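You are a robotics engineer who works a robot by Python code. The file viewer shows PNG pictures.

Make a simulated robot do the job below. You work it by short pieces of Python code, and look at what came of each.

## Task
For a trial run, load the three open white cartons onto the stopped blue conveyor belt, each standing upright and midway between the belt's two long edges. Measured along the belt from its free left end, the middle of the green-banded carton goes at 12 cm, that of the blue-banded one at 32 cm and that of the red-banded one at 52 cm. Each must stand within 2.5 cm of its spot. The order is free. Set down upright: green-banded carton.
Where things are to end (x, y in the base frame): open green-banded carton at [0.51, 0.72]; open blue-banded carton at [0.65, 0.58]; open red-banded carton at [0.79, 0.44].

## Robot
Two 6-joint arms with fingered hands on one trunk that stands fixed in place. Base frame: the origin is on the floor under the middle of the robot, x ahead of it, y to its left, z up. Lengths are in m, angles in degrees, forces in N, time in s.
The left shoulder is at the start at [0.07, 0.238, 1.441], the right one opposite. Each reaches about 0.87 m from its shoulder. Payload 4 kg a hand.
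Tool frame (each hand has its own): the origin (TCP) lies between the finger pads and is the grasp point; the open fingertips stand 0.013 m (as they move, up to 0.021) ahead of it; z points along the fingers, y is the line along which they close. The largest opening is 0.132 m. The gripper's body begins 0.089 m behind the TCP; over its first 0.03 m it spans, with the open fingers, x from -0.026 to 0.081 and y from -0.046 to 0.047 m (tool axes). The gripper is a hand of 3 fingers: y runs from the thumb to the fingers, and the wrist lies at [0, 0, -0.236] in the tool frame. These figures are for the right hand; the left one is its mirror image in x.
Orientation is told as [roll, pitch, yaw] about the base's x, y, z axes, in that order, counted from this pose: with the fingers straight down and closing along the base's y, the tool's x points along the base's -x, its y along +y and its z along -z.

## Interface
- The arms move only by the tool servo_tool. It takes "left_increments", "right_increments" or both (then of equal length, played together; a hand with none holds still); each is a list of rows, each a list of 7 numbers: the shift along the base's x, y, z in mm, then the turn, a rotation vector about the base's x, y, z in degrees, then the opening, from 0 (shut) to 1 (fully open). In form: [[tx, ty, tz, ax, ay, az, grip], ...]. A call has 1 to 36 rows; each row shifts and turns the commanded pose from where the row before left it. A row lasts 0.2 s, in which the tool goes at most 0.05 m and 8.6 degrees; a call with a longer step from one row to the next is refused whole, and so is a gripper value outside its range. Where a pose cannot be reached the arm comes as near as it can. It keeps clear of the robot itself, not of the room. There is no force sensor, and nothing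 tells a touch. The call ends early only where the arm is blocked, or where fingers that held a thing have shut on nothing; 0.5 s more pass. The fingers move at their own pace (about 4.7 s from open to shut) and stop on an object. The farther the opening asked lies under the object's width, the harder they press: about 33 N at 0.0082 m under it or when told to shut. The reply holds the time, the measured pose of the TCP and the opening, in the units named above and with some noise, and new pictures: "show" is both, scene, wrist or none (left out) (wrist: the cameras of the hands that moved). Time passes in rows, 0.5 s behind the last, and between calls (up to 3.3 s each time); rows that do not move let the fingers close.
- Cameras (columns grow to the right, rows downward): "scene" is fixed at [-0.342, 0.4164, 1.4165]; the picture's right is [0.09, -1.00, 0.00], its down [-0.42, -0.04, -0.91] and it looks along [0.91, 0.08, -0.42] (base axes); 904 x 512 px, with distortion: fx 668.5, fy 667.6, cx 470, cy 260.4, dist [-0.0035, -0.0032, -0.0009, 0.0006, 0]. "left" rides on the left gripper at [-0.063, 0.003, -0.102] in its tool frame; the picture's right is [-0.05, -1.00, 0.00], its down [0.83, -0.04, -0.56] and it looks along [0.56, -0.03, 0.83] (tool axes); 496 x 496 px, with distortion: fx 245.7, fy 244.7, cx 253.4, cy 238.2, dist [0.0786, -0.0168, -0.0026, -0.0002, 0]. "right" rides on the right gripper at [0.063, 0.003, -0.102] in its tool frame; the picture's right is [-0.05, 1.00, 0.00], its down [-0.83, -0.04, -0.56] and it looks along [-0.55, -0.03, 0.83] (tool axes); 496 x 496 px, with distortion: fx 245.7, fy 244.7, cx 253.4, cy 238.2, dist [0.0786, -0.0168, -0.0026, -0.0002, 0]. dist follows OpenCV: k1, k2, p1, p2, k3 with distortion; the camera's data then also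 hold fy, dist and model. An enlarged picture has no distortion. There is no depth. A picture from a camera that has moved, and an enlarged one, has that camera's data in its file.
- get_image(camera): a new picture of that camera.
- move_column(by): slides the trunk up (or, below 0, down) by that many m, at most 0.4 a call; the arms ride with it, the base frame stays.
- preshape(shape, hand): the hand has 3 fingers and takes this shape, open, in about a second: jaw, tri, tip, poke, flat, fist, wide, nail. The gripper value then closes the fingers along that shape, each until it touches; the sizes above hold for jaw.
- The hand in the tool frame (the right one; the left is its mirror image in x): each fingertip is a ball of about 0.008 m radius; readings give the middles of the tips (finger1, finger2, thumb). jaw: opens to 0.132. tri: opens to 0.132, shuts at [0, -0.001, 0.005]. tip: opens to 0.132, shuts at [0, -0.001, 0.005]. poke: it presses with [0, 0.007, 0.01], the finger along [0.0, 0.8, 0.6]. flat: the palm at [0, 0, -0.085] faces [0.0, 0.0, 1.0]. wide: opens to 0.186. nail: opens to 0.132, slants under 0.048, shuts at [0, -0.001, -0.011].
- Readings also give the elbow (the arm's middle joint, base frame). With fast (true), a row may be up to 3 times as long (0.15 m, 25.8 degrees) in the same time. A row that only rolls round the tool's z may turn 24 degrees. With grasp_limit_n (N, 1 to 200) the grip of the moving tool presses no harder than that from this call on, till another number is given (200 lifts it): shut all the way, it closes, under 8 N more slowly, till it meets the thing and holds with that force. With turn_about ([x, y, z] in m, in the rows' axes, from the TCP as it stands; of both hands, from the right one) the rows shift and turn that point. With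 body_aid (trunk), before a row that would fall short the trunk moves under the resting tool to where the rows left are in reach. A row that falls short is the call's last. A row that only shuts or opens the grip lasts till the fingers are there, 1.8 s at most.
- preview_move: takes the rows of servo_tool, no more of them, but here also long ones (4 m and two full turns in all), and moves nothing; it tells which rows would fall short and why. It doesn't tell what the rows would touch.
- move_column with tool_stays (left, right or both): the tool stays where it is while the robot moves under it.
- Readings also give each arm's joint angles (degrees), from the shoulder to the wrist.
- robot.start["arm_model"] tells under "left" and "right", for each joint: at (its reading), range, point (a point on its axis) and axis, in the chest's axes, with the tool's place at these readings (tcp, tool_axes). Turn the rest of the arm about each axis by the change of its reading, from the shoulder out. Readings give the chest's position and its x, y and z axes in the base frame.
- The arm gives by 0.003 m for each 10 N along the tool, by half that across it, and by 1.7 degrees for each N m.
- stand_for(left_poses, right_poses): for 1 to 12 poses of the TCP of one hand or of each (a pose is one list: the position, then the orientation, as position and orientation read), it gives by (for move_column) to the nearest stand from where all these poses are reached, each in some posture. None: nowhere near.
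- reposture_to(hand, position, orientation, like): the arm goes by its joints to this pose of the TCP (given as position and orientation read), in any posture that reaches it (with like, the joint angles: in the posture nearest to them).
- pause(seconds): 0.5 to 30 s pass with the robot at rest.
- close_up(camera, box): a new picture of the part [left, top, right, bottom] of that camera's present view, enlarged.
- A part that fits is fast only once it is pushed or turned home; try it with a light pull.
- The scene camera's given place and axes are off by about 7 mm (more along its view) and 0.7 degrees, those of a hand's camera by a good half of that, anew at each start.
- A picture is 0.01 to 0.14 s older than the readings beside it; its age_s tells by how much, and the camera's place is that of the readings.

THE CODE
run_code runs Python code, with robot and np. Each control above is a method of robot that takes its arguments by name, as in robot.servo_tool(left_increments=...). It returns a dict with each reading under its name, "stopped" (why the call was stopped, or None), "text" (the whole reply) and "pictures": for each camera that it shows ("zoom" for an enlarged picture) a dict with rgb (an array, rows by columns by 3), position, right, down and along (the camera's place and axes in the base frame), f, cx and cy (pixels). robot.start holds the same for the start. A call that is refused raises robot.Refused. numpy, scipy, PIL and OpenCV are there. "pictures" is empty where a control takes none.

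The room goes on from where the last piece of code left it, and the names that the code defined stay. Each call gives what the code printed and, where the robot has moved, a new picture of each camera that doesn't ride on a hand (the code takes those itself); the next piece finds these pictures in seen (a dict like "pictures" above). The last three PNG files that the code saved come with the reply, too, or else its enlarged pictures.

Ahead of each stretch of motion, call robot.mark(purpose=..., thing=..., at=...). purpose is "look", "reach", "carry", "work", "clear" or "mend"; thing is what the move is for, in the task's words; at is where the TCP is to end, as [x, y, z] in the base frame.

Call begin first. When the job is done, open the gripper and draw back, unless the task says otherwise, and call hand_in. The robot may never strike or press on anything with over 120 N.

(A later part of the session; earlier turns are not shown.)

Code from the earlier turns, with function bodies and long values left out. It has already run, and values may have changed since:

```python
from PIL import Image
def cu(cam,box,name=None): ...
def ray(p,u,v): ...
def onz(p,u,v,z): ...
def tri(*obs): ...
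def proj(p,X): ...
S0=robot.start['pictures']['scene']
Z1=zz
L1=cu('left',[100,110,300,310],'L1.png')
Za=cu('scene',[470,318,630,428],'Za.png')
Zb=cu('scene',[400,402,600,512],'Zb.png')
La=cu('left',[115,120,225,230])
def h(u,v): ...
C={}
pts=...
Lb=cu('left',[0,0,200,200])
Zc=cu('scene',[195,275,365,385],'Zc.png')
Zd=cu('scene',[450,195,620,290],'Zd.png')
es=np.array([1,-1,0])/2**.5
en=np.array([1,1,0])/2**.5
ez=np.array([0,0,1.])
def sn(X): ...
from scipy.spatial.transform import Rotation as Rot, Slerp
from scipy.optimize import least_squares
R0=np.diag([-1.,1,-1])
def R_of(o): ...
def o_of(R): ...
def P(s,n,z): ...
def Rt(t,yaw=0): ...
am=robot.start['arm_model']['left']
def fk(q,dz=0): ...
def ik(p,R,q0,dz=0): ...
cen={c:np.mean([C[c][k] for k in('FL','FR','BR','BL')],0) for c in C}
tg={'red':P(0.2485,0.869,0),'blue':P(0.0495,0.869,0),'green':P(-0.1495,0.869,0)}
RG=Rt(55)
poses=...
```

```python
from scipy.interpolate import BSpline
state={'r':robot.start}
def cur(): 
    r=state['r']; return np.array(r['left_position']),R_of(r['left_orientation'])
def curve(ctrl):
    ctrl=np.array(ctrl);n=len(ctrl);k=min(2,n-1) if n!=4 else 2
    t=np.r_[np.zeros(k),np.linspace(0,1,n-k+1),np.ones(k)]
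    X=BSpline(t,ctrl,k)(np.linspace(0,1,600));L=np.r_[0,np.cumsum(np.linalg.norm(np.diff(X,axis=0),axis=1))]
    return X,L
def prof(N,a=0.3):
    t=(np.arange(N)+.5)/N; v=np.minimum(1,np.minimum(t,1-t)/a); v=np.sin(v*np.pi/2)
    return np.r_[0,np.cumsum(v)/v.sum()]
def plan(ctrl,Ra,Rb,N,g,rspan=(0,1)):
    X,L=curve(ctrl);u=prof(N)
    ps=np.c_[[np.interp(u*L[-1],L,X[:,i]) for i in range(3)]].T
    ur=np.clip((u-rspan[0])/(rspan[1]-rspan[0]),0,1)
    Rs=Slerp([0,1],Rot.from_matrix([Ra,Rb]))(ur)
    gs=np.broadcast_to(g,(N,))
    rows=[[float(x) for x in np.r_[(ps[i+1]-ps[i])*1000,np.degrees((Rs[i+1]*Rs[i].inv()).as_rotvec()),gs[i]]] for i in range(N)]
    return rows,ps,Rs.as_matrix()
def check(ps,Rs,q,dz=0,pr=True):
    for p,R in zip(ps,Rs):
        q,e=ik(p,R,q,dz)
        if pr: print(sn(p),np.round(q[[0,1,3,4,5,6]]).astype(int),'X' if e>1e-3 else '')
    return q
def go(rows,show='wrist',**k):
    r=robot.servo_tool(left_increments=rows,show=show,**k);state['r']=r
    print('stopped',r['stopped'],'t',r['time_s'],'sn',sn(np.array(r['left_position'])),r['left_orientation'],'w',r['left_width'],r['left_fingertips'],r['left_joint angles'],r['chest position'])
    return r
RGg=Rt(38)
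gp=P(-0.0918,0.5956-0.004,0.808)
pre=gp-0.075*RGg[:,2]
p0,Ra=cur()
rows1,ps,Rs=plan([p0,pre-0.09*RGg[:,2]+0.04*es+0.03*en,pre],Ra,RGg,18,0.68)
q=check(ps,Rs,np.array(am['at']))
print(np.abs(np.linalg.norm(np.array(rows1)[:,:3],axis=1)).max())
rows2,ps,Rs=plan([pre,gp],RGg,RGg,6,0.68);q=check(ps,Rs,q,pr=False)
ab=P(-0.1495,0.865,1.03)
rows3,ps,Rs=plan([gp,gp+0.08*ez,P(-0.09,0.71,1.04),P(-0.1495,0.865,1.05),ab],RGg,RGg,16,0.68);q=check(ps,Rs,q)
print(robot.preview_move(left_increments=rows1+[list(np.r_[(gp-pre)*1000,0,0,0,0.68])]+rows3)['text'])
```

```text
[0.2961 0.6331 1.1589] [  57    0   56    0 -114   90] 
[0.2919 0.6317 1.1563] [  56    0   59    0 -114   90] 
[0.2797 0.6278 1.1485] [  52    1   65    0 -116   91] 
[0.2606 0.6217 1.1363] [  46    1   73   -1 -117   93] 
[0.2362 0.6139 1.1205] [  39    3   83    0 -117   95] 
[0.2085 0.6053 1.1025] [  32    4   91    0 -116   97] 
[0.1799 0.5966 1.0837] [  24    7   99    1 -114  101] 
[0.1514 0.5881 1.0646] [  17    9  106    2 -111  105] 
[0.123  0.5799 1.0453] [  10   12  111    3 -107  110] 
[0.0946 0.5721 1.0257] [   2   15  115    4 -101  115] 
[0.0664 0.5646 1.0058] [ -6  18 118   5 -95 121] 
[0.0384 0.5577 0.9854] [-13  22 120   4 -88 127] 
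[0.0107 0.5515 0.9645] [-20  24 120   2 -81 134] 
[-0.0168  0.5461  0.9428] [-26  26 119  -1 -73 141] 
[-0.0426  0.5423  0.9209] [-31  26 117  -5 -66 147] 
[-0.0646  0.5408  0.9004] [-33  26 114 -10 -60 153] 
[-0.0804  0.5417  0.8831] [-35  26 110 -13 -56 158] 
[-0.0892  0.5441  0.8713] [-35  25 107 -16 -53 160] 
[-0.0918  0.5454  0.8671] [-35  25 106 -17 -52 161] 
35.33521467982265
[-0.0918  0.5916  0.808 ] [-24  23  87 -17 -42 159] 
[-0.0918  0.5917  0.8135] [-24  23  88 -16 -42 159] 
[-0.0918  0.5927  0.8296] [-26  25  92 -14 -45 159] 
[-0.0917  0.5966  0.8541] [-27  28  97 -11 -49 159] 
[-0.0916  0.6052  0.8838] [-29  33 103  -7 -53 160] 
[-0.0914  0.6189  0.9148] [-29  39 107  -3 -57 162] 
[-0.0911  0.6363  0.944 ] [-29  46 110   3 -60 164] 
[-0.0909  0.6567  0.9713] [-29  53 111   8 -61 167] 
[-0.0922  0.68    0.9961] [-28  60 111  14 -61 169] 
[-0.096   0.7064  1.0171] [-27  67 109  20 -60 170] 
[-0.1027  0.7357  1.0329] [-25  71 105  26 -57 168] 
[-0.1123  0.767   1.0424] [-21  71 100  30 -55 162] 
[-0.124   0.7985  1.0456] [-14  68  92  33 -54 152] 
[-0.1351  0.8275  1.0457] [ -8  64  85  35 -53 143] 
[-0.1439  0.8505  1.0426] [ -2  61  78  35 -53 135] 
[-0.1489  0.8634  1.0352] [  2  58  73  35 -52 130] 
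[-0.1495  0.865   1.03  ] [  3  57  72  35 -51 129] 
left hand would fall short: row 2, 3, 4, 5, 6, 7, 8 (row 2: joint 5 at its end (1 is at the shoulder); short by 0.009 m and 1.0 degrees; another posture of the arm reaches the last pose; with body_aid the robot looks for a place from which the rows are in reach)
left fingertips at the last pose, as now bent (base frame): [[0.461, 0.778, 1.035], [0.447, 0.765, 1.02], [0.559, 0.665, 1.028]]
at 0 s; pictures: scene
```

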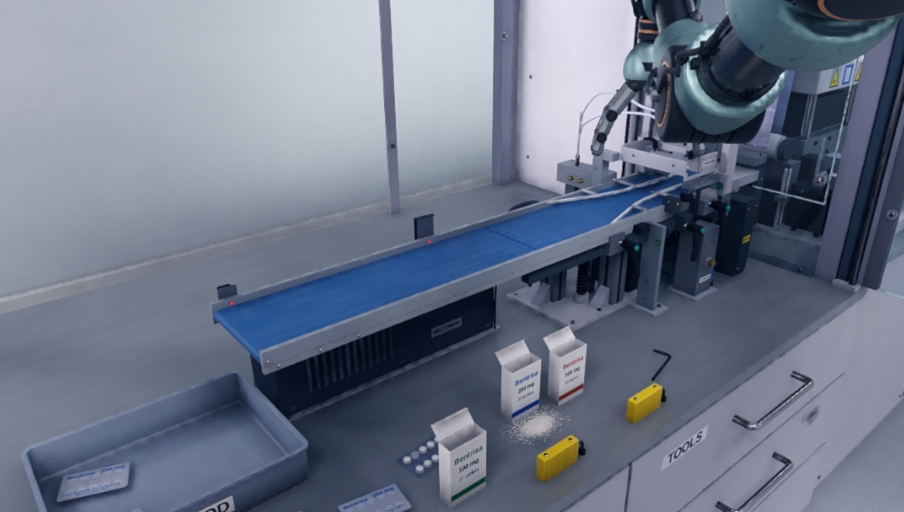

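```python
rows1,ps,Rs=plan([p0,P(0.20,0.625,1.06),pre-0.07*RGg[:,2]+0.04*es+0.03*en,pre],Ra,RGg,18,0.68,rspan=(0,0.75))
q=check(ps,Rs,np.array(am['at']))
print(np.linalg.norm(np.array(rows1)[:,3:6],axis=1).max())
print(robot.preview_move(left_increments=rows1+[list(np.r_[(gp-pre)*1000,0,0,0,0.68])]+rows3+[[0,0,-22,0,0,0,.6],[-35,-35,25,0,0,0,.6]])['text'])
```

```text
[0.2961 0.6331 1.1589] [  57    0   56    0 -114   90] 
[0.2925 0.6328 1.1552] [  56    0   58    0 -114   91] 
[0.282  0.6317 1.1447] [  52    1   64   -1 -114   92] 
[0.2651 0.6296 1.1285] [  46    1   71   -1 -114   94] 
[0.2429 0.6261 1.1085] [  39    3   80   -1 -113   97] 
[0.2171 0.6211 1.0867] [  32    4   88   -2 -110  100] 
[0.1896 0.6147 1.0653] [  24    6   96   -2 -107  104] 
[0.1616 0.6073 1.0451] [  16    7  102   -3 -103  109] 
[0.1331 0.5988 1.0261] [  9   9 107  -4 -98 114] 
[0.1041 0.5893 1.0082] [  1  11 112  -5 -93 120] 
[0.0747 0.5789 0.9915] [ -7  12 115  -7 -87 126] 
[0.0453 0.5685 0.9749] [-14  13 117 -11 -80 134] 
[0.0161 0.5591 0.9573] [-20  14 118 -15 -74 142] 
[-0.0126  0.5512  0.9384] [-26  16 117 -17 -68 149] 
[-0.0398  0.5454  0.9185] [-30  20 115 -16 -64 153] 
[-0.0626  0.5428  0.8991] [-33  23 113 -16 -59 157] 
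[-0.0792  0.543   0.8825] [-34  24 110 -16 -55 160] 
[-0.0888  0.5446  0.8711] [-35  25 107 -17 -53 161] 
[-0.0918  0.5454  0.8671] [-35  25 106 -17 -52 161] 
5.492622562893402
Traceback (most recent call last):
  File "code10", line 5, in <module>
    print(robot.preview_move(left_increments=rows1+[list(np.r_[(gp-pre)*1000,0,0,0,0.68])]+rows3+[[0,0,-22,0,0,0,.6],[-35,-35,25,0,0,0,.6]])['text'])
          ~~~~~~~~~~~~~~~~~~^^^^^^^^^^^^^^^^^^^^^^^^^^^^^^^^^^^^^^^^^^^^^^^^^^^^^^^^^^^^^^^^^^^^^^^^^^^^^^^^^^^^^^^^^^^^^^^^^^^^^^^^^^^^^^^^
Refused: the rows must be a list of 1 to 36 entries
at 0 s; pictures: none, as the robot has not moved
```

```python
def merge(rows,k=2):
    a=np.array(rows);return [list(np.r_[a[i:i+k,:6].sum(0),a[i,6]]) for i in range(0,len(a),k)]
print(robot.preview_move(left_increments=rows1+[list(np.r_[(gp-pre)*1000,0,0,0,0.68])]+merge(rows3)+[[0,0,-22,0,0,0,.6],[-35,-35,25,0,0,0,.6]])['text'])
```

```text
every row is in reach
left fingertips at the last pose, as now bent (base frame): [[0.426, 0.743, 1.038], [0.412, 0.73, 1.023], [0.524, 0.63, 1.031]]
at 0 s; pictures: scene
```

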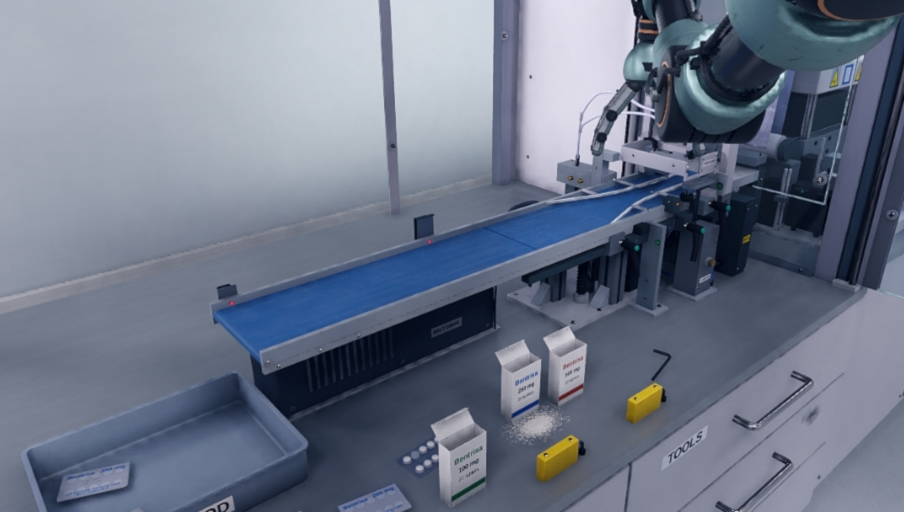

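```python
for r_ in rows1: r_[6]=0.64
robot.mark(purpose='reach',thing='green-banded carton',at=[float(x) for x in gp])
r=go(rows1)
W1=r['pictures']['left']
Image.fromarray(W1['rgb']).resize((992,992),Image.LANCZOS).save('W1.png')
```

```text
stopped None t 4.6 sn [-0.0923  0.5438  0.8689] [0.1, -37.8, 44.6] w 0.0839 [[-0.012, 0.05, 0.0058], [0.0117, 0.0505, 0.0054], [0.0007, -0.0505, 0.0038]] [-35.4, 25.6, 0.0, 107.3, -16.1, -52.0, 161.6] [0.0026, 0.0003, 1.4413]
at 5 s; pictures: scene, W1.png
```

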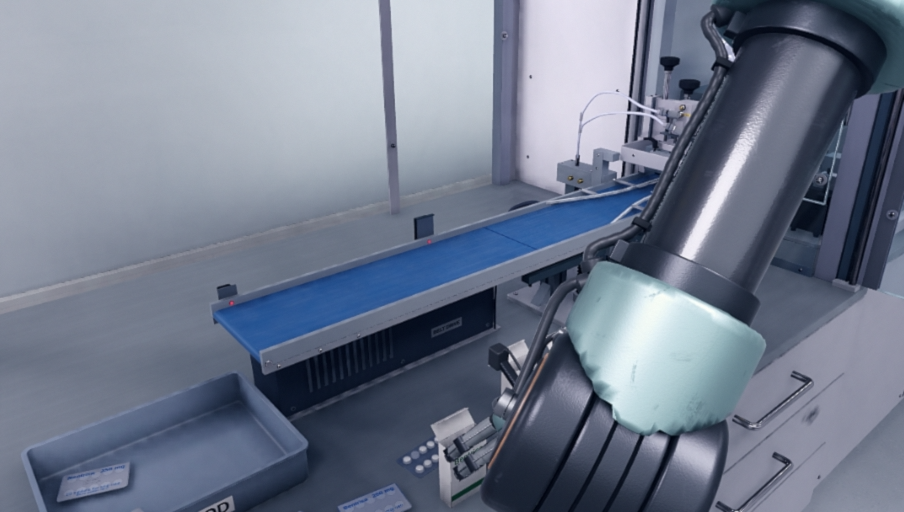

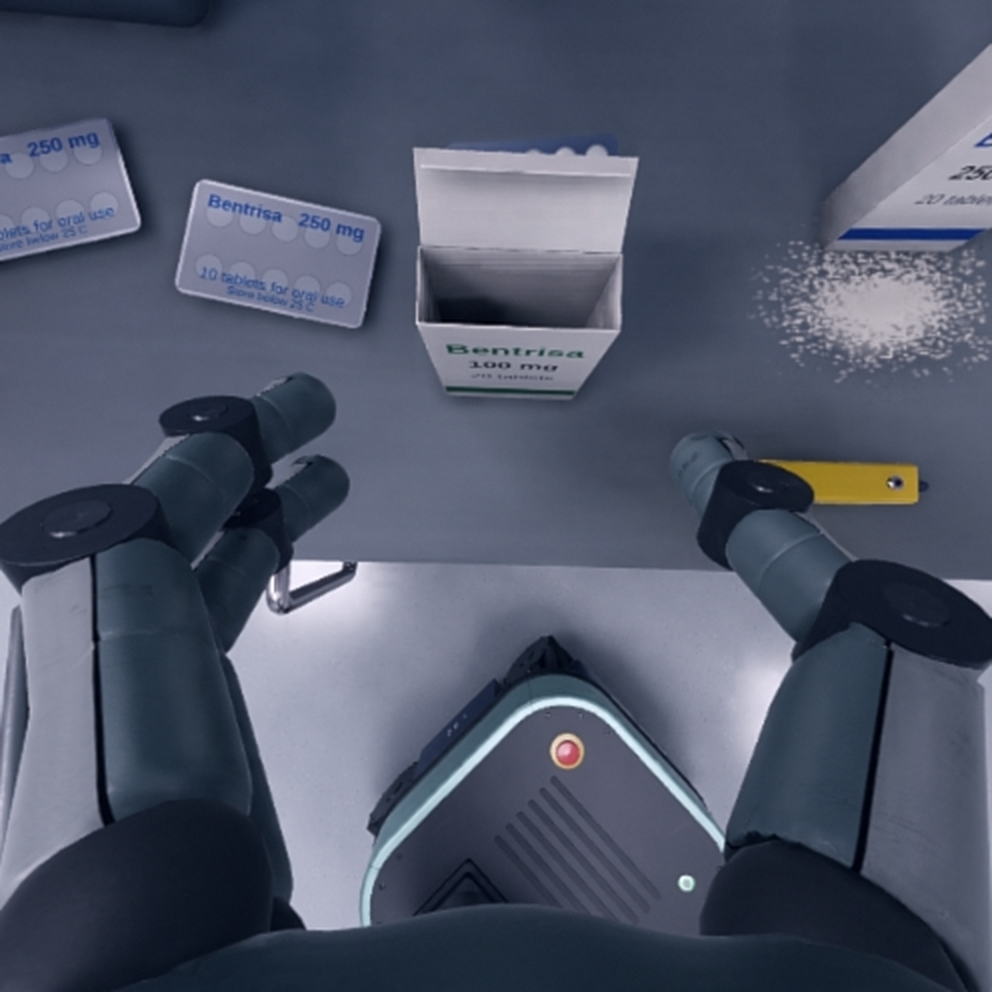

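```python
from PIL import ImageDraw
g={}
for k,a,b in [('FR',(389,141),(620,331)),('FL',(227,232),(416,323)),('BR',(337,103),(623,254)),('BL',(175,189),(418,246)),('botFR',(387,390),(574,400)),('botFL',(232,486),(447,395))]:
    X,e=tri((Zb,*a),(W1,*h(*b)));g[k]=X
    print(k,sn(X),np.round(e,4),sn(onz(W1,*h(*b),0.838 if 'bot' not in k else 0.742)))
print('screw',tri((L1,249,285),(W1,*h(895,483))),tri((Zb,770,175),(W1,*h(895,483))))
def overlay(r,name,extra=[]):
    W=r['pictures']['left'];p=np.array(r['left_position']);R=R_of(r['left_orientation'])
    im=Image.fromarray(W['rgb']).resize((992,992),Image.LANCZOS);d=ImageDraw.Draw(im)
    for t in r['left_fingertips']:
        X=p+R@np.array(t);u=(proj(W,X)+.5)*2;rad=2*W['f']*0.008/((X-W['position'])@W['along'])
        d.ellipse([u[0]-rad,u[1]-rad,u[0]+rad,u[1]+rad],outline='yellow')
    for X in extra:
        u=(proj(W,X)+.5)*2;d.ellipse([u[0]-3,u[1]-3,u[0]+3,u[1]+3],outline='red')
    im.save(name)
overlay(r,'o.png')
```

```text
FR [-0.0564  0.5903  0.8323] [0.0007 0.0007] [-0.0583  0.5887  0.838 ]
FL [-0.1208  0.5877  0.8361] [0.0014 0.0014] [-0.1213  0.5883  0.838 ]
BR [-0.0559  0.6154  0.8313] [0.0012 0.0012] [-0.0582  0.6128  0.838 ]
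BL [-0.1211  0.6113  0.8367] [0.0014 0.0014] [-0.1215  0.6121  0.838 ]
botFR [-0.0551  0.5906  0.7346] [0.0003 0.0003] [-0.0565  0.5891  0.742 ]
botFL [-0.12    0.5884  0.739 ] [0.0015 0.0015] [-0.1206  0.5889  0.742 ]
screw (array([0.4329, 0.3406, 0.7887]), [0.001664210531959489, 0.0016642105319594862]) (array([0.4402, 0.337 , 0.777 ]), [0.0008455084683119011, 0.0008455084683119517])
at 5 s; pictures: o.png
```

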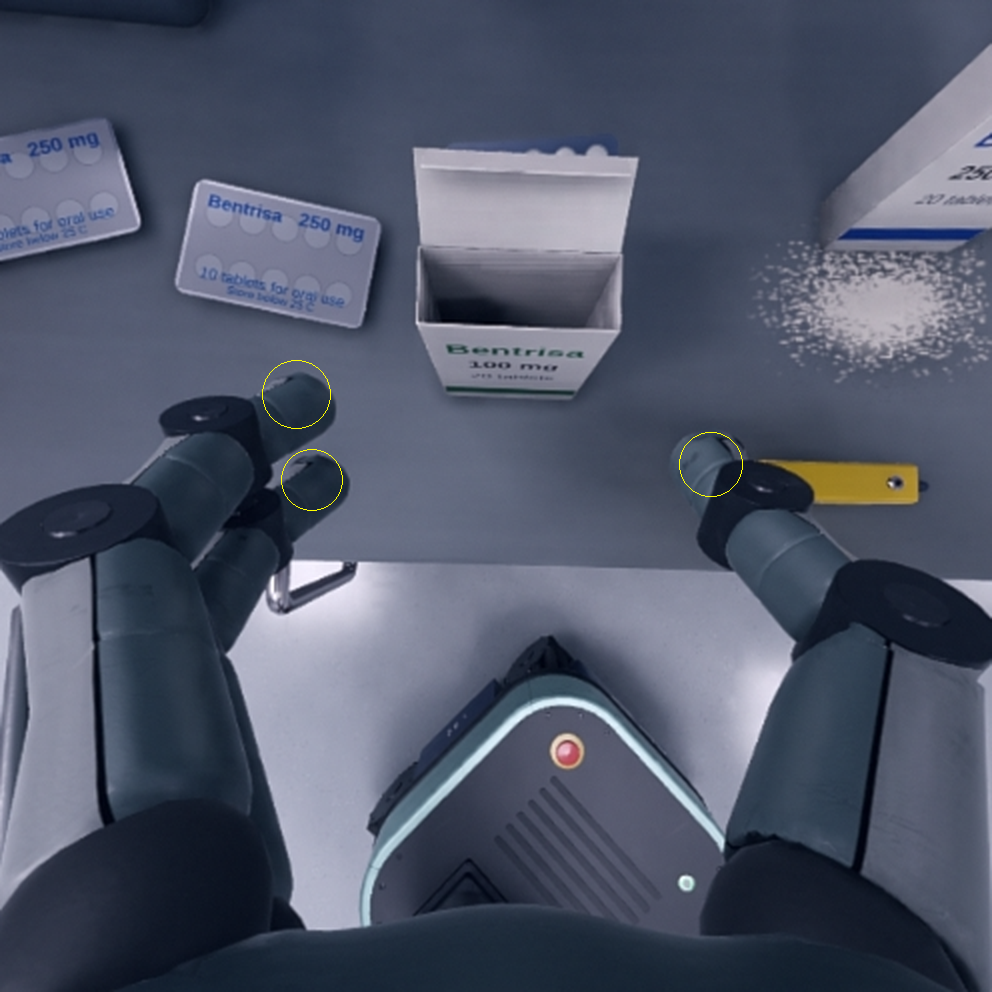

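```python
OBS=[]
def add(name,pic,uv,kind,sig=None):
    OBS.append((name,pic,np.array(uv,float),kind))
for c in pts:
    for k,(a,b) in pts[c].items():
        if k in('flapR',): continue
        add(c+k,Za,a,'s');add(c+k,La,h(*b),'h')
add('redbotFR',Za,(604,346),'s');add('redbotFR',La,h(901,174),'h')
for nm,a,b in [('s1a',(669,225),(373,176)),('s1b',(719,193),(421,134)),('s2a',(441,367),(213.5,317)),('s2b',(504,328),(249,285))]:
    add(nm,Z1,a,'s');add(nm,L1,b,'h')
add('s2b',W1,h(895,483),'h')
for k,a,b in [('FR',(389,141),(620,331)),('FL',(227,232),(416,323)),('BR',(337,103),(623,254)),('BL',(175,189),(418,246)),('botFR',(387,390),(574,400)),('botFL',(232,486),(447,395)),('flapL',(139,112),(414,148))]:
    add('green'+k,Zb,a,'s');add('green'+k,W1,h(*b),'h')
for k,b in [('FR',(108,370)),('FL',(70,404)),('BR',(84,354)),('botFR',(142,308))]: add('green'+k,L1,b,'h')
add('bluebotFL',Za,(273,491),'s');add('bluebotFL',W1,h(822,248),'h')
def corr(p,e):
    A=np.c_[p['right'],p['down'],p['along']];B=A@Rot.from_rotvec(e[3:]).as_matrix()
    q=dict(p);q['position']=np.array(p['position'])+A@e[:3];q['right'],q['down'],q['along']=B.T;return q
LEVEL=[[c+k for c in('red','blue','green') for k in('FL','FR','BL','BR')],['redbotFR','greenbotFR','greenbotFL','bluebotFL']]
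def BA():
    names=sorted({o[0] for o in OBS});X0=[tri(*[(o[1],*o[2]) for o in OBS if o[0]==n])[0] for n in names]
    keys=sorted({tuple(np.round(o[1]['position'],2)) for o in OBS if o[3]=='h'})
    nk=len(keys)
    def f(x):
        E={'s':x[:6],'h':x[6:12]};J=x[12:12+6*nk].reshape(-1,6);X=dict(zip(names,x[12+6*nk:].reshape(-1,3)))
        res=[x[:3]/np.array([.005,.005,.009]),x[3:6]/np.radians(.5),x[6:9]/.0025,x[9:12]/np.radians(.3),(J[:,:3]/.0005).ravel(),(J[:,3:]/np.radians(.1)).ravel()]
        for n,p,uv,k in OBS:
            e=E[k]+(J[keys.index(tuple(np.round(p['position'],2)))] if k=='h' else 0)
            res.append((proj(corr(p,e),X[n])-uv)/(1.5 if k=='s' else .8))
        for L in LEVEL:
            z=np.array([X[n][2] for n in L]);res.append((z-z.mean())/.0005)
        return np.concatenate(res)
    s=least_squares(f,np.r_[np.zeros(12+6*nk),np.ravel(X0)],x_scale=.005)
    cov=np.linalg.inv(s.jac.T@s.jac);sd=np.sqrt(np.diag(cov))
    print('cost',s.cost,len(s.fun)-len(s.x),'scene',s.x[:3],np.degrees(s.x[3:6]),'hand',s.x[6:9],np.degrees(s.x[9:12]))
    return s.x[:6],s.x[6:12],dict(zip(names,s.x[12+6*nk:].reshape(-1,3))),dict(zip(names,sd[12+6*nk:].reshape(-1,3)))
Es,Eh,X,SD=BA()
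for n in X: print(n,sn(X[n]),SD[n])
for c in('red','blue','green'): print(c,sn(np.mean([X[c+k] for k in('FL','FR','BL','BR')],0)))
```

```text
cost 10.683604339325004 51 scene [0.0019 0.003  0.0078] [ 0.3495 -0.1825 -0.0883] hand [-0.0014  0.0007 -0.0014] [-0.233  -0.0322  0.2389]
blueBL [0.059  0.6857 0.8434] [0.0017 0.0022 0.0022]
blueBR [0.1197 0.6862 0.8434] [0.0016 0.0022 0.0022]
blueFL [0.0588 0.6625 0.8432] [0.0017 0.0022 0.0022]
blueFR [0.1199 0.6632 0.8433] [0.0016 0.0022 0.0022]
bluebotFL [0.0612 0.6637 0.749 ] [0.002  0.0023 0.0026]
blueflapL [0.059  0.7026 0.8604] [0.0017 0.0022 0.0022]
bluetipR [0.1161 0.695  0.8653] [0.0016 0.0022 0.0022]
greenBL [-0.1218  0.6084  0.8435] [0.0019 0.0022 0.0022]
greenBR [-0.0609  0.6088  0.8434] [0.0018 0.0021 0.0022]
greenFL [-0.1214  0.5852  0.8432] [0.0018 0.0021 0.0022]
greenFR [-0.0609  0.5854  0.8435] [0.0018 0.0021 0.0022]
greenbotFL [-0.1209  0.5854  0.7491] [0.0019 0.0022 0.0025]
greenbotFR [-0.0597  0.5861  0.7488] [0.0018 0.0022 0.0025]
greenflapL [-0.121   0.6255  0.8598] [0.0019 0.0022 0.0023]
redBL [0.1469 0.6695 0.8435] [0.0016 0.0022 0.0022]
redBR [0.2078 0.67   0.8432] [0.0016 0.0022 0.0023]
redFL [0.1474 0.6465 0.8431] [0.0016 0.0021 0.0022]
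redFR [0.2079 0.6466 0.8431] [0.0016 0.0022 0.0023]
redbotFR [0.208  0.6464 0.7493] [0.0016 0.0023 0.0025]
redflapL [0.1473 0.6865 0.8607] [0.0016 0.0022 0.0022]
redtipR [0.2038 0.6785 0.8649] [0.0016 0.0022 0.0023]
s1a [0.213  0.5463 0.79  ] [0.0017 0.0021 0.0026]
s1b [0.2633 0.5467 0.7907] [0.0017 0.0022 0.0026]
s2a [0.0131 0.5447 0.7909] [0.0018 0.0021 0.0025]
s2b [0.0631 0.5455 0.7902] [0.0017 0.002  0.0024]
red [0.1775 0.6581 0.8432]
blue [0.0893 0.6744 0.8434]
green [-0.0912  0.597   0.8434]
at 5 s; pictures: none, as the robot has not moved
```

```python
gp=P(-0.091,0.595,0.816)
p0,Ra=cur()
rows,ps,Rs=plan([p0,gp],Ra,RGg,6,[.64,.64,.64,.6,.57,.57])
r=go(rows);W2=r['pictures']['left']
overlay(r,'o.png')
```

```text
stopped None t 6.3 sn [-0.0903  0.5938  0.816 ] [-0.4, -38.0, 45.3] w 0.0746 [[-0.0125, 0.0453, 0.0049], [0.0121, 0.0444, 0.0045], [0.0009, -0.0471, 0.0042]] [-24.2, 23.8, 0.0, 89.0, -15.3, -42.8, 159.0] [0.0029, 0.0003, 1.4412]
at 6 s; pictures: scene, o.png
```

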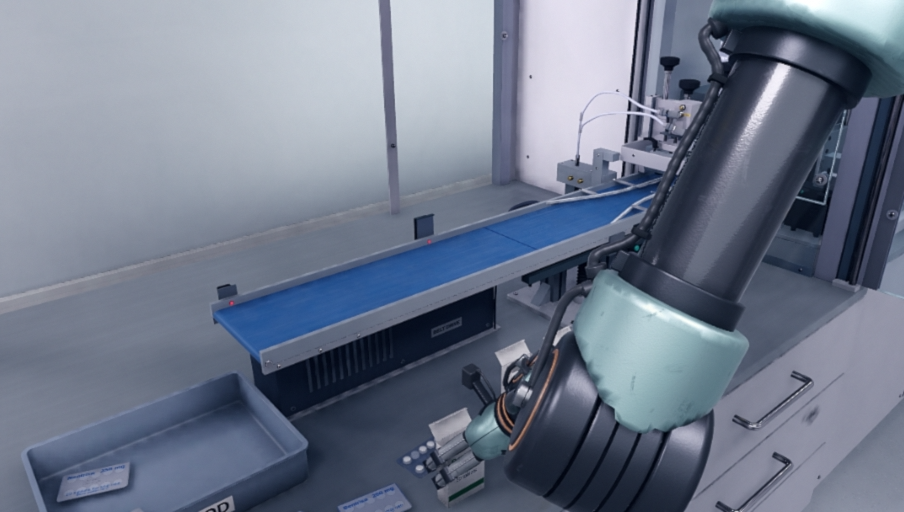

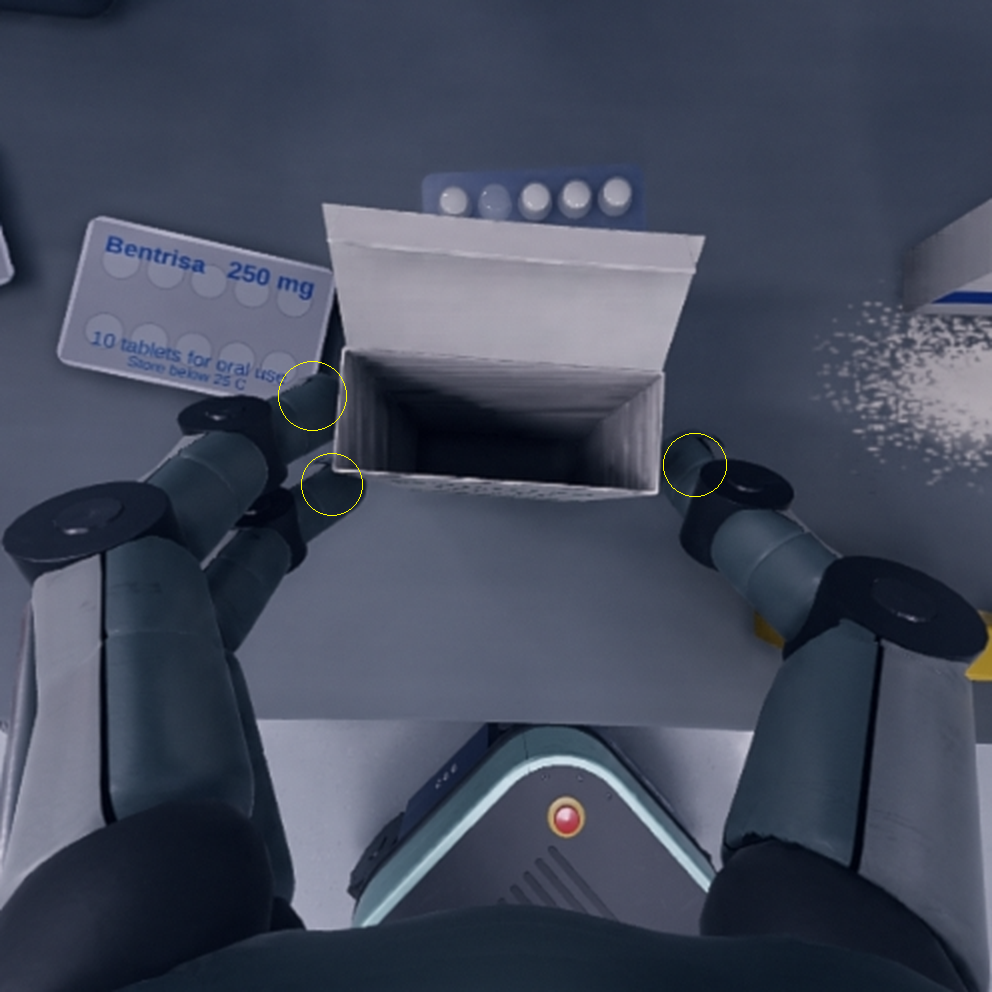

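```python
for k,b in [('FR',(657,493)),('FL',(332,469)),('BR',(664,372)),('BL',(343,348)),('flapL',(323,204))]:
    add('green'+k,W2,h(*b),'h')
add('bluebotFL',W2,h(903,311),'h')
Es,Eh,X,SD=BA()
for c in('red','blue','green'): print(c,sn(np.mean([X[c+k] for k in('FL','FR','BL','BR')],0)))
for n in X:
    if 'green' in n: print(n,sn(X[n]),SD[n])
p,R=cur()
for t in r['left_fingertips']: print(sn(p+R@np.array(t)))
Zg=cu('scene',[390,402,560,512],'Zg.png')
```

```text
cost 26.376061415295908 63 scene [0.0016 0.0042 0.006 ] [ 0.409  -0.2379  0.0211] hand [-0.0006  0.0004 -0.0011] [-0.1427 -0.2485  0.0159]
red [0.1768 0.6592 0.8425]
blue [0.0883 0.6755 0.8427]
green [-0.0925  0.5979  0.8427]
greenBL [-0.1228  0.6099  0.8425] [0.0017 0.002  0.0021]
greenBR [-0.062   0.6093  0.8429] [0.0017 0.0019 0.0021]
greenFL [-0.123   0.5867  0.8424] [0.0017 0.0019 0.0021]
greenFR [-0.0623  0.5859  0.8429] [0.0017 0.0019 0.0021]
greenbotFL [-0.1224  0.5865  0.7483] [0.0018 0.002  0.0024]
greenbotFR [-0.0611  0.5872  0.7479] [0.0017 0.002  0.0024]
greenflapL [-0.1219  0.6272  0.8585] [0.0018 0.002  0.0022]
[-0.1356  0.6066  0.8196]
[-0.1346  0.587   0.8048]
[-0.0432  0.5957  0.8124]
at 6 s; pictures: Zg.png
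```

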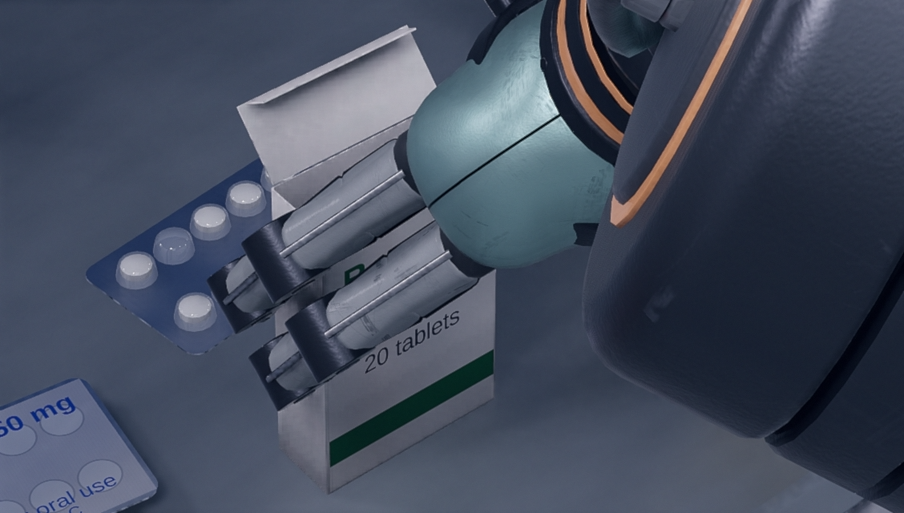

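```python
d=P(-0.002,0.0025,0)*1000
r=go([[d[0],d[1],0,0,0,-0.3,0.54],[0,0,0,0,0,0,0.0]],grasp_limit_n=6)
overlay(r,'o.png');print(r['text'])
```

```text
stopped None t 8.0 sn [-0.0936  0.5972  0.8154] [-0.4, -38.0, 45.3] w 0.0576 [[-0.012, 0.0355, 0.0051], [0.0115, 0.0364, 0.005], [0.0009, -0.0382, 0.0039]] [-24.1, 24.3, 0.0, 88.6, -14.8, -42.5, 159.0] [0.0028, 0.0003, 1.4412]
time_s: 8.0
left_position: [0.3561, 0.4885, 0.8154]
left_orientation: [-0.4, -38.0, 45.3]
left_width: 0.0576
left_shape: jaw
left_fingertips: [[-0.012, 0.0355, 0.0051], [0.0115, 0.0364, 0.005], [0.0009, -0.0382, 0.0039]]
left_joint angles: [-24.1, 24.3, 0.0, 88.6, -14.8, -42.5, 159.0]
left_elbow: [-0.024, 0.3725, 1.1615]
right_position: [0.6561, -0.237, 1.1598]
right_orientation: [0.1, 0.1, 0.0]
right_width: 0.132
right_shape: jaw
right_fingertips: [[0.0127, 0.0736, 0.0047], [-0.0116, 0.0742, 0.0043], [0.0, -0.0752, 0.0044]]
right_joint angles: [57.0, 0.0, 0.0, 58.0, 0.0, -115.0, -90.0]
right_elbow: [0.3547, -0.2383, 1.2921]
left joints allow a turn about the tool's z of: [330.0, -10.0]
trunk travel left (down, up): [-0.887, 0.053]
chest position: [0.0028, 0.0003, 1.4412]
chest axes: [[1.0, 0.0, -0.0022], [0.0, 1.0, -0.0006], [0.0022, 0.0006, 1.0]]
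at 8 s; pictures: scene, o.png
```

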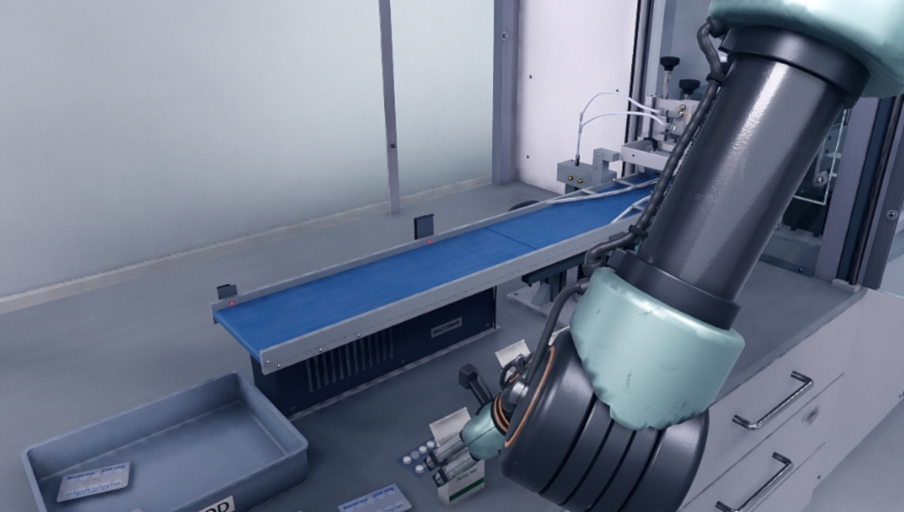

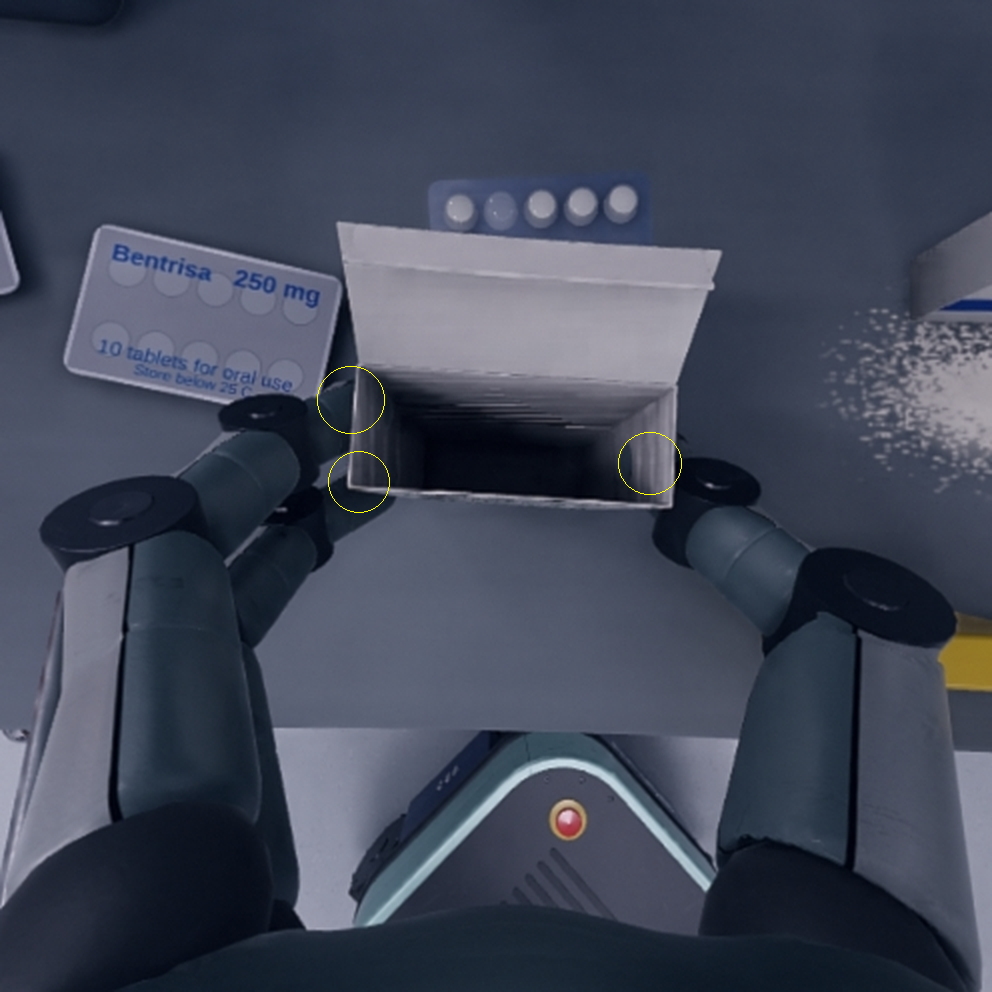

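```python
W3=r['pictures']['left'];pg,Rg=cur()
def belt():
    a=corr(Zd,Es);b=corr(Lb,Eh);c=corr(Zc,Es)
    from scipy.optimize import brentq
    zb=brentq(lambda z:sn(onz(a,465,294,z))[0]-sn(onz(b,*h(480,136),z))[0],.9,1)
    zr=brentq(lambda z:sn(onz(a,465,294,z))[1]-sn(onz(b,*h(524,180),z))[1],.9,1)
    print('belt z',zb,'rail z',zr,'near',sn(onz(c,357,353,zr)),sn(onz(a,465,294,zr)),'far',sn(onz(c,163,165,zb)),sn(onz(a,175,174,zb)))
    return zb
zb=belt()
ab=P(-0.150,0.868,pg[2]+0.2+0.018)
rows3,ps,Rs=plan([pg,pg+0.08*ez,P(-0.085,0.715,1.045),P(-0.135,0.85,1.055),ab],Rg,RGg,17,0.0)
q=check(ps,Rs,np.array(r['left_joint angles']))
print(robot.preview_move(left_increments=rows3)['text'])
```

```text
belt z 0.9465955083609627 rail z 0.9565852327048526 near [-0.2724  0.7852  0.9566] [0.2298 0.7881 0.9566] far [-0.2668  0.945   0.9466] [0.2445 0.9477 0.9466]
[-0.0936  0.5972  0.8154] [-24  24  88 -15 -42 159] 
[-0.0936  0.5973  0.8203] [-24  25  89 -14 -43 159] 
[-0.0936  0.5981  0.8344] [-26  26  93 -13 -45 159] 
[-0.0933  0.6011  0.8564] [-27  29  97 -10 -49 159] 
[-0.0928  0.6082  0.8835] [-29  33 102  -7 -53 160] 
[-0.092   0.6198  0.9125] [-29  39 106  -3 -56 162] 
[-0.0908  0.6351  0.9404] [-29  45 109   2 -59 164] 
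[-0.0895  0.6532  0.9665] [-29  51 111   7 -61 166] 
[-0.0887  0.6737  0.9908] [-27  58 111  13 -62 168] 
[-0.0897  0.6967  1.0127] [-26  64 110  18 -61 169] 
[-0.0933  0.7226  1.0308] [-24  68 108  23 -60 168] 
[-0.0998  0.7509  1.0437] [-21  70 103  28 -58 164] 
[-0.1093  0.7805  1.0498] [-16  68  97  31 -57 157] 
[-0.1205  0.8097  1.0509] [-10  65  90  33 -56 148] 
[-0.1315  0.8354  1.0488] [ -5  62  83  34 -55 140] 
[-0.1411  0.8545  1.0432] [  0  59  77  35 -53 133] 
[-0.1477  0.865   1.0365] [  3  58  73  35 -52 129] 
[-0.15    0.868   1.0334] [  4  57  71  35 -52 128] 
every row is in reach
left fingertips at the last pose, as now bent (base frame): [[0.491, 0.754, 1.037], [0.477, 0.741, 1.022], [0.536, 0.694, 1.03]]
at 8 s; pictures: scene
```

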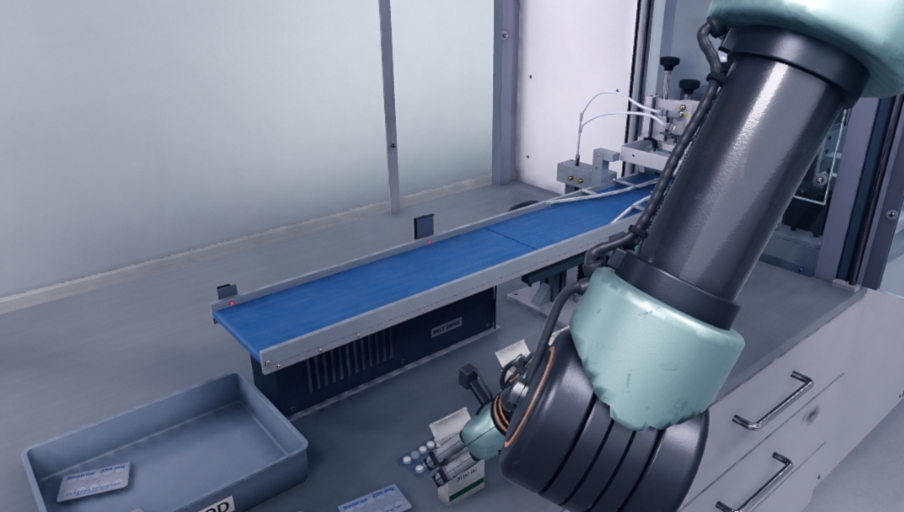

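```python
robot.mark(purpose='carry',thing='green-banded carton',at=[float(ab[0]),float(ab[1]),1.014])
r=go(rows3);W4=r['pictures']['left']
overlay(r,'o.png')
Zg=cu('scene',[200,200,420,380],'Zg.png')
```

```text
stopped None t 12.4 sn [-0.1501  0.8674  1.0346] [0.3, -38.4, 44.7] w 0.057 [[-0.012, 0.0355, 0.0051], [0.0115, 0.0364, 0.005], [0.0009, -0.0382, 0.0039]] [2.1, 58.3, 0.0, 73.0, 34.9, -51.5, 130.1] [0.0053, 0.0023, 1.4415]
at 12 s; pictures: scene, o.png, Zg.png
```

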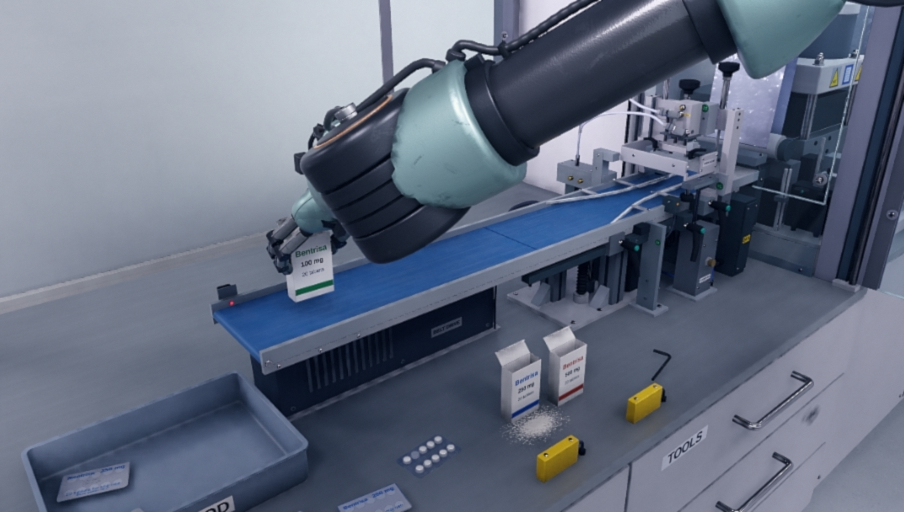

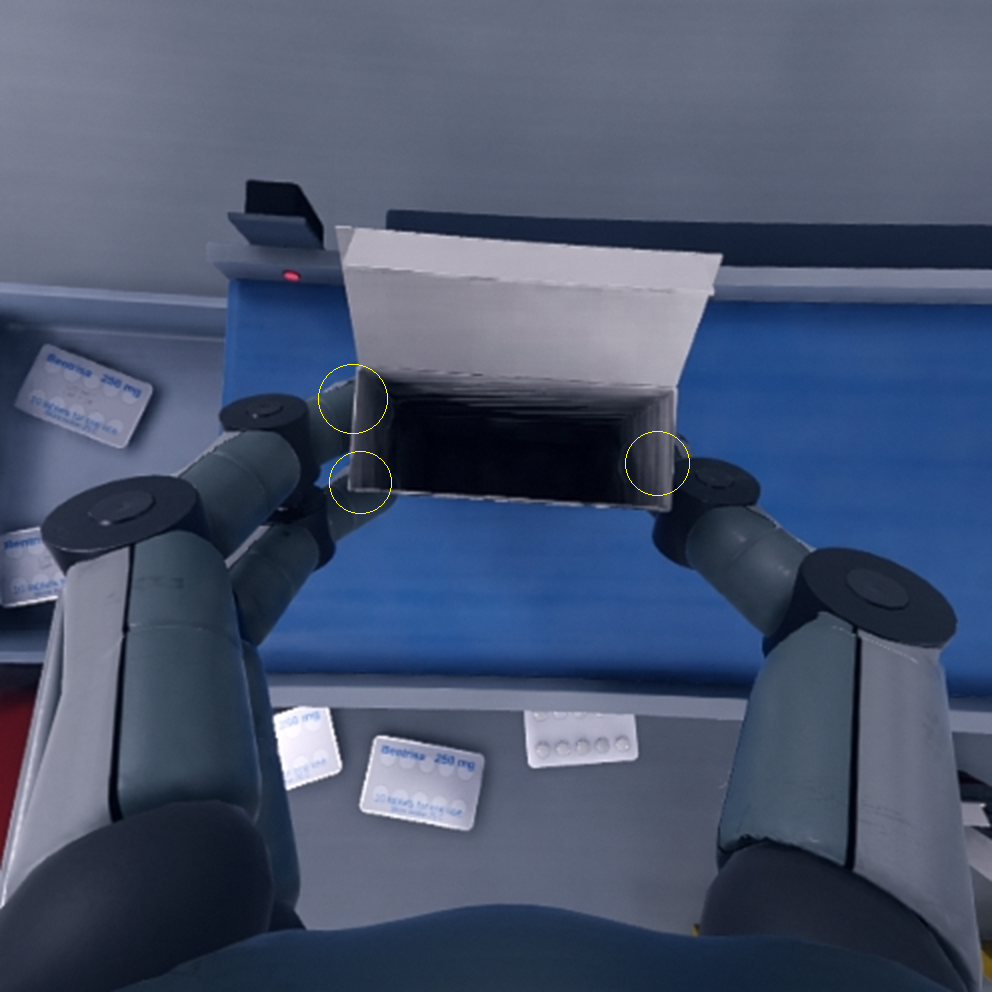

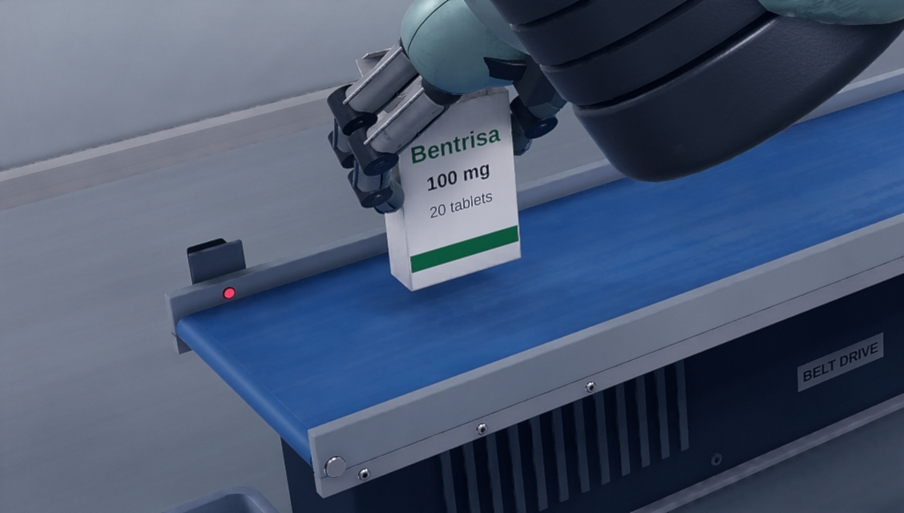

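```python
add('led',Zc,(227,129),'s');add('led',W4,h(291,275),'h')
Es,Eh,X,SD=BA();print(sn(X['led']),'table',X['greenbotFL'][2],'rim',X['greenFL'][2])
zb=belt()
from scipy.optimize import brentq
w=corr(W4,Eh);c=corr(Zc,Es);zg=corr(Zg,Es)
for a,b in[((283,127),(330,283)),((660,9),(800,302))]:
    z=brentq(lambda z:sn(onz(c,*a,z))[1]-sn(onz(w,*h(*b),z))[1],.9,1);print(z,sn(onz(c,*a,z)),sn(onz(w,*h(*b),z)))
print('near rail',sn(onz(w,*h(500,690),z+.01)),'end',sn(onz(w,*h(225,350),z-.005)))
p,R=cur()
for nm,uv in[('greenbotFL',(412,290)),('greenbotFR',(521,257))]:
    Xn=p+R@Rg.T@(X[nm]-pg);print(sn(Xn),proj(zg,Xn),uv)
```

```text
cost 27.13091938229918 64 scene [-0.0001  0.0047  0.0089] [ 0.4133 -0.0971 -0.0345] hand [ 0.      0.0006 -0.001 ] [-0.1278 -0.2459  0.0734]
[-0.2415  0.9508  0.9477] table 0.748583199070278 rim 0.8424926084830467
belt z 0.9462531809474795 rail z 0.9560759284750306 near [-0.2711  0.7846  0.9561] [0.2307 0.7877 0.9561] far [-0.2654  0.9431  0.9463] [0.2451 0.9463 0.9463]
0.9425530368157441 [-0.2241  0.9506  0.9426] [-0.227   0.9506  0.9426]
0.9424433986959686 [-0.0885  0.9511  0.9424] [-0.0239  0.9511  0.9424]
near rail [-0.1474  0.7852  0.9524] end [-0.2711  0.9203  0.9374]
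[-0.1786  0.857   0.968 ] [420.4396 285.9253] (412, 290)
[-0.1174  0.8576  0.967 ] [528.4366 251.8503] (521, 257)
at 12 s; pictures: none, as the robot has not moved
```

```python
W4a=cu('left',[90,80,180,170]);Image.fromarray(W4a['rgb']).resize((992,992),Image.LANCZOS).save('W4a.png')
W4b=cu('left',[170,300,330,460]);Image.fromarray(W4b['rgb']).resize((992,992),Image.LANCZOS).save('W4b.png')
Ze=cu('scene',[320,420,480,512],'Ze.png')
```

```text
at 12 s; pictures: W4a.png, W4b.png, Ze.png
```

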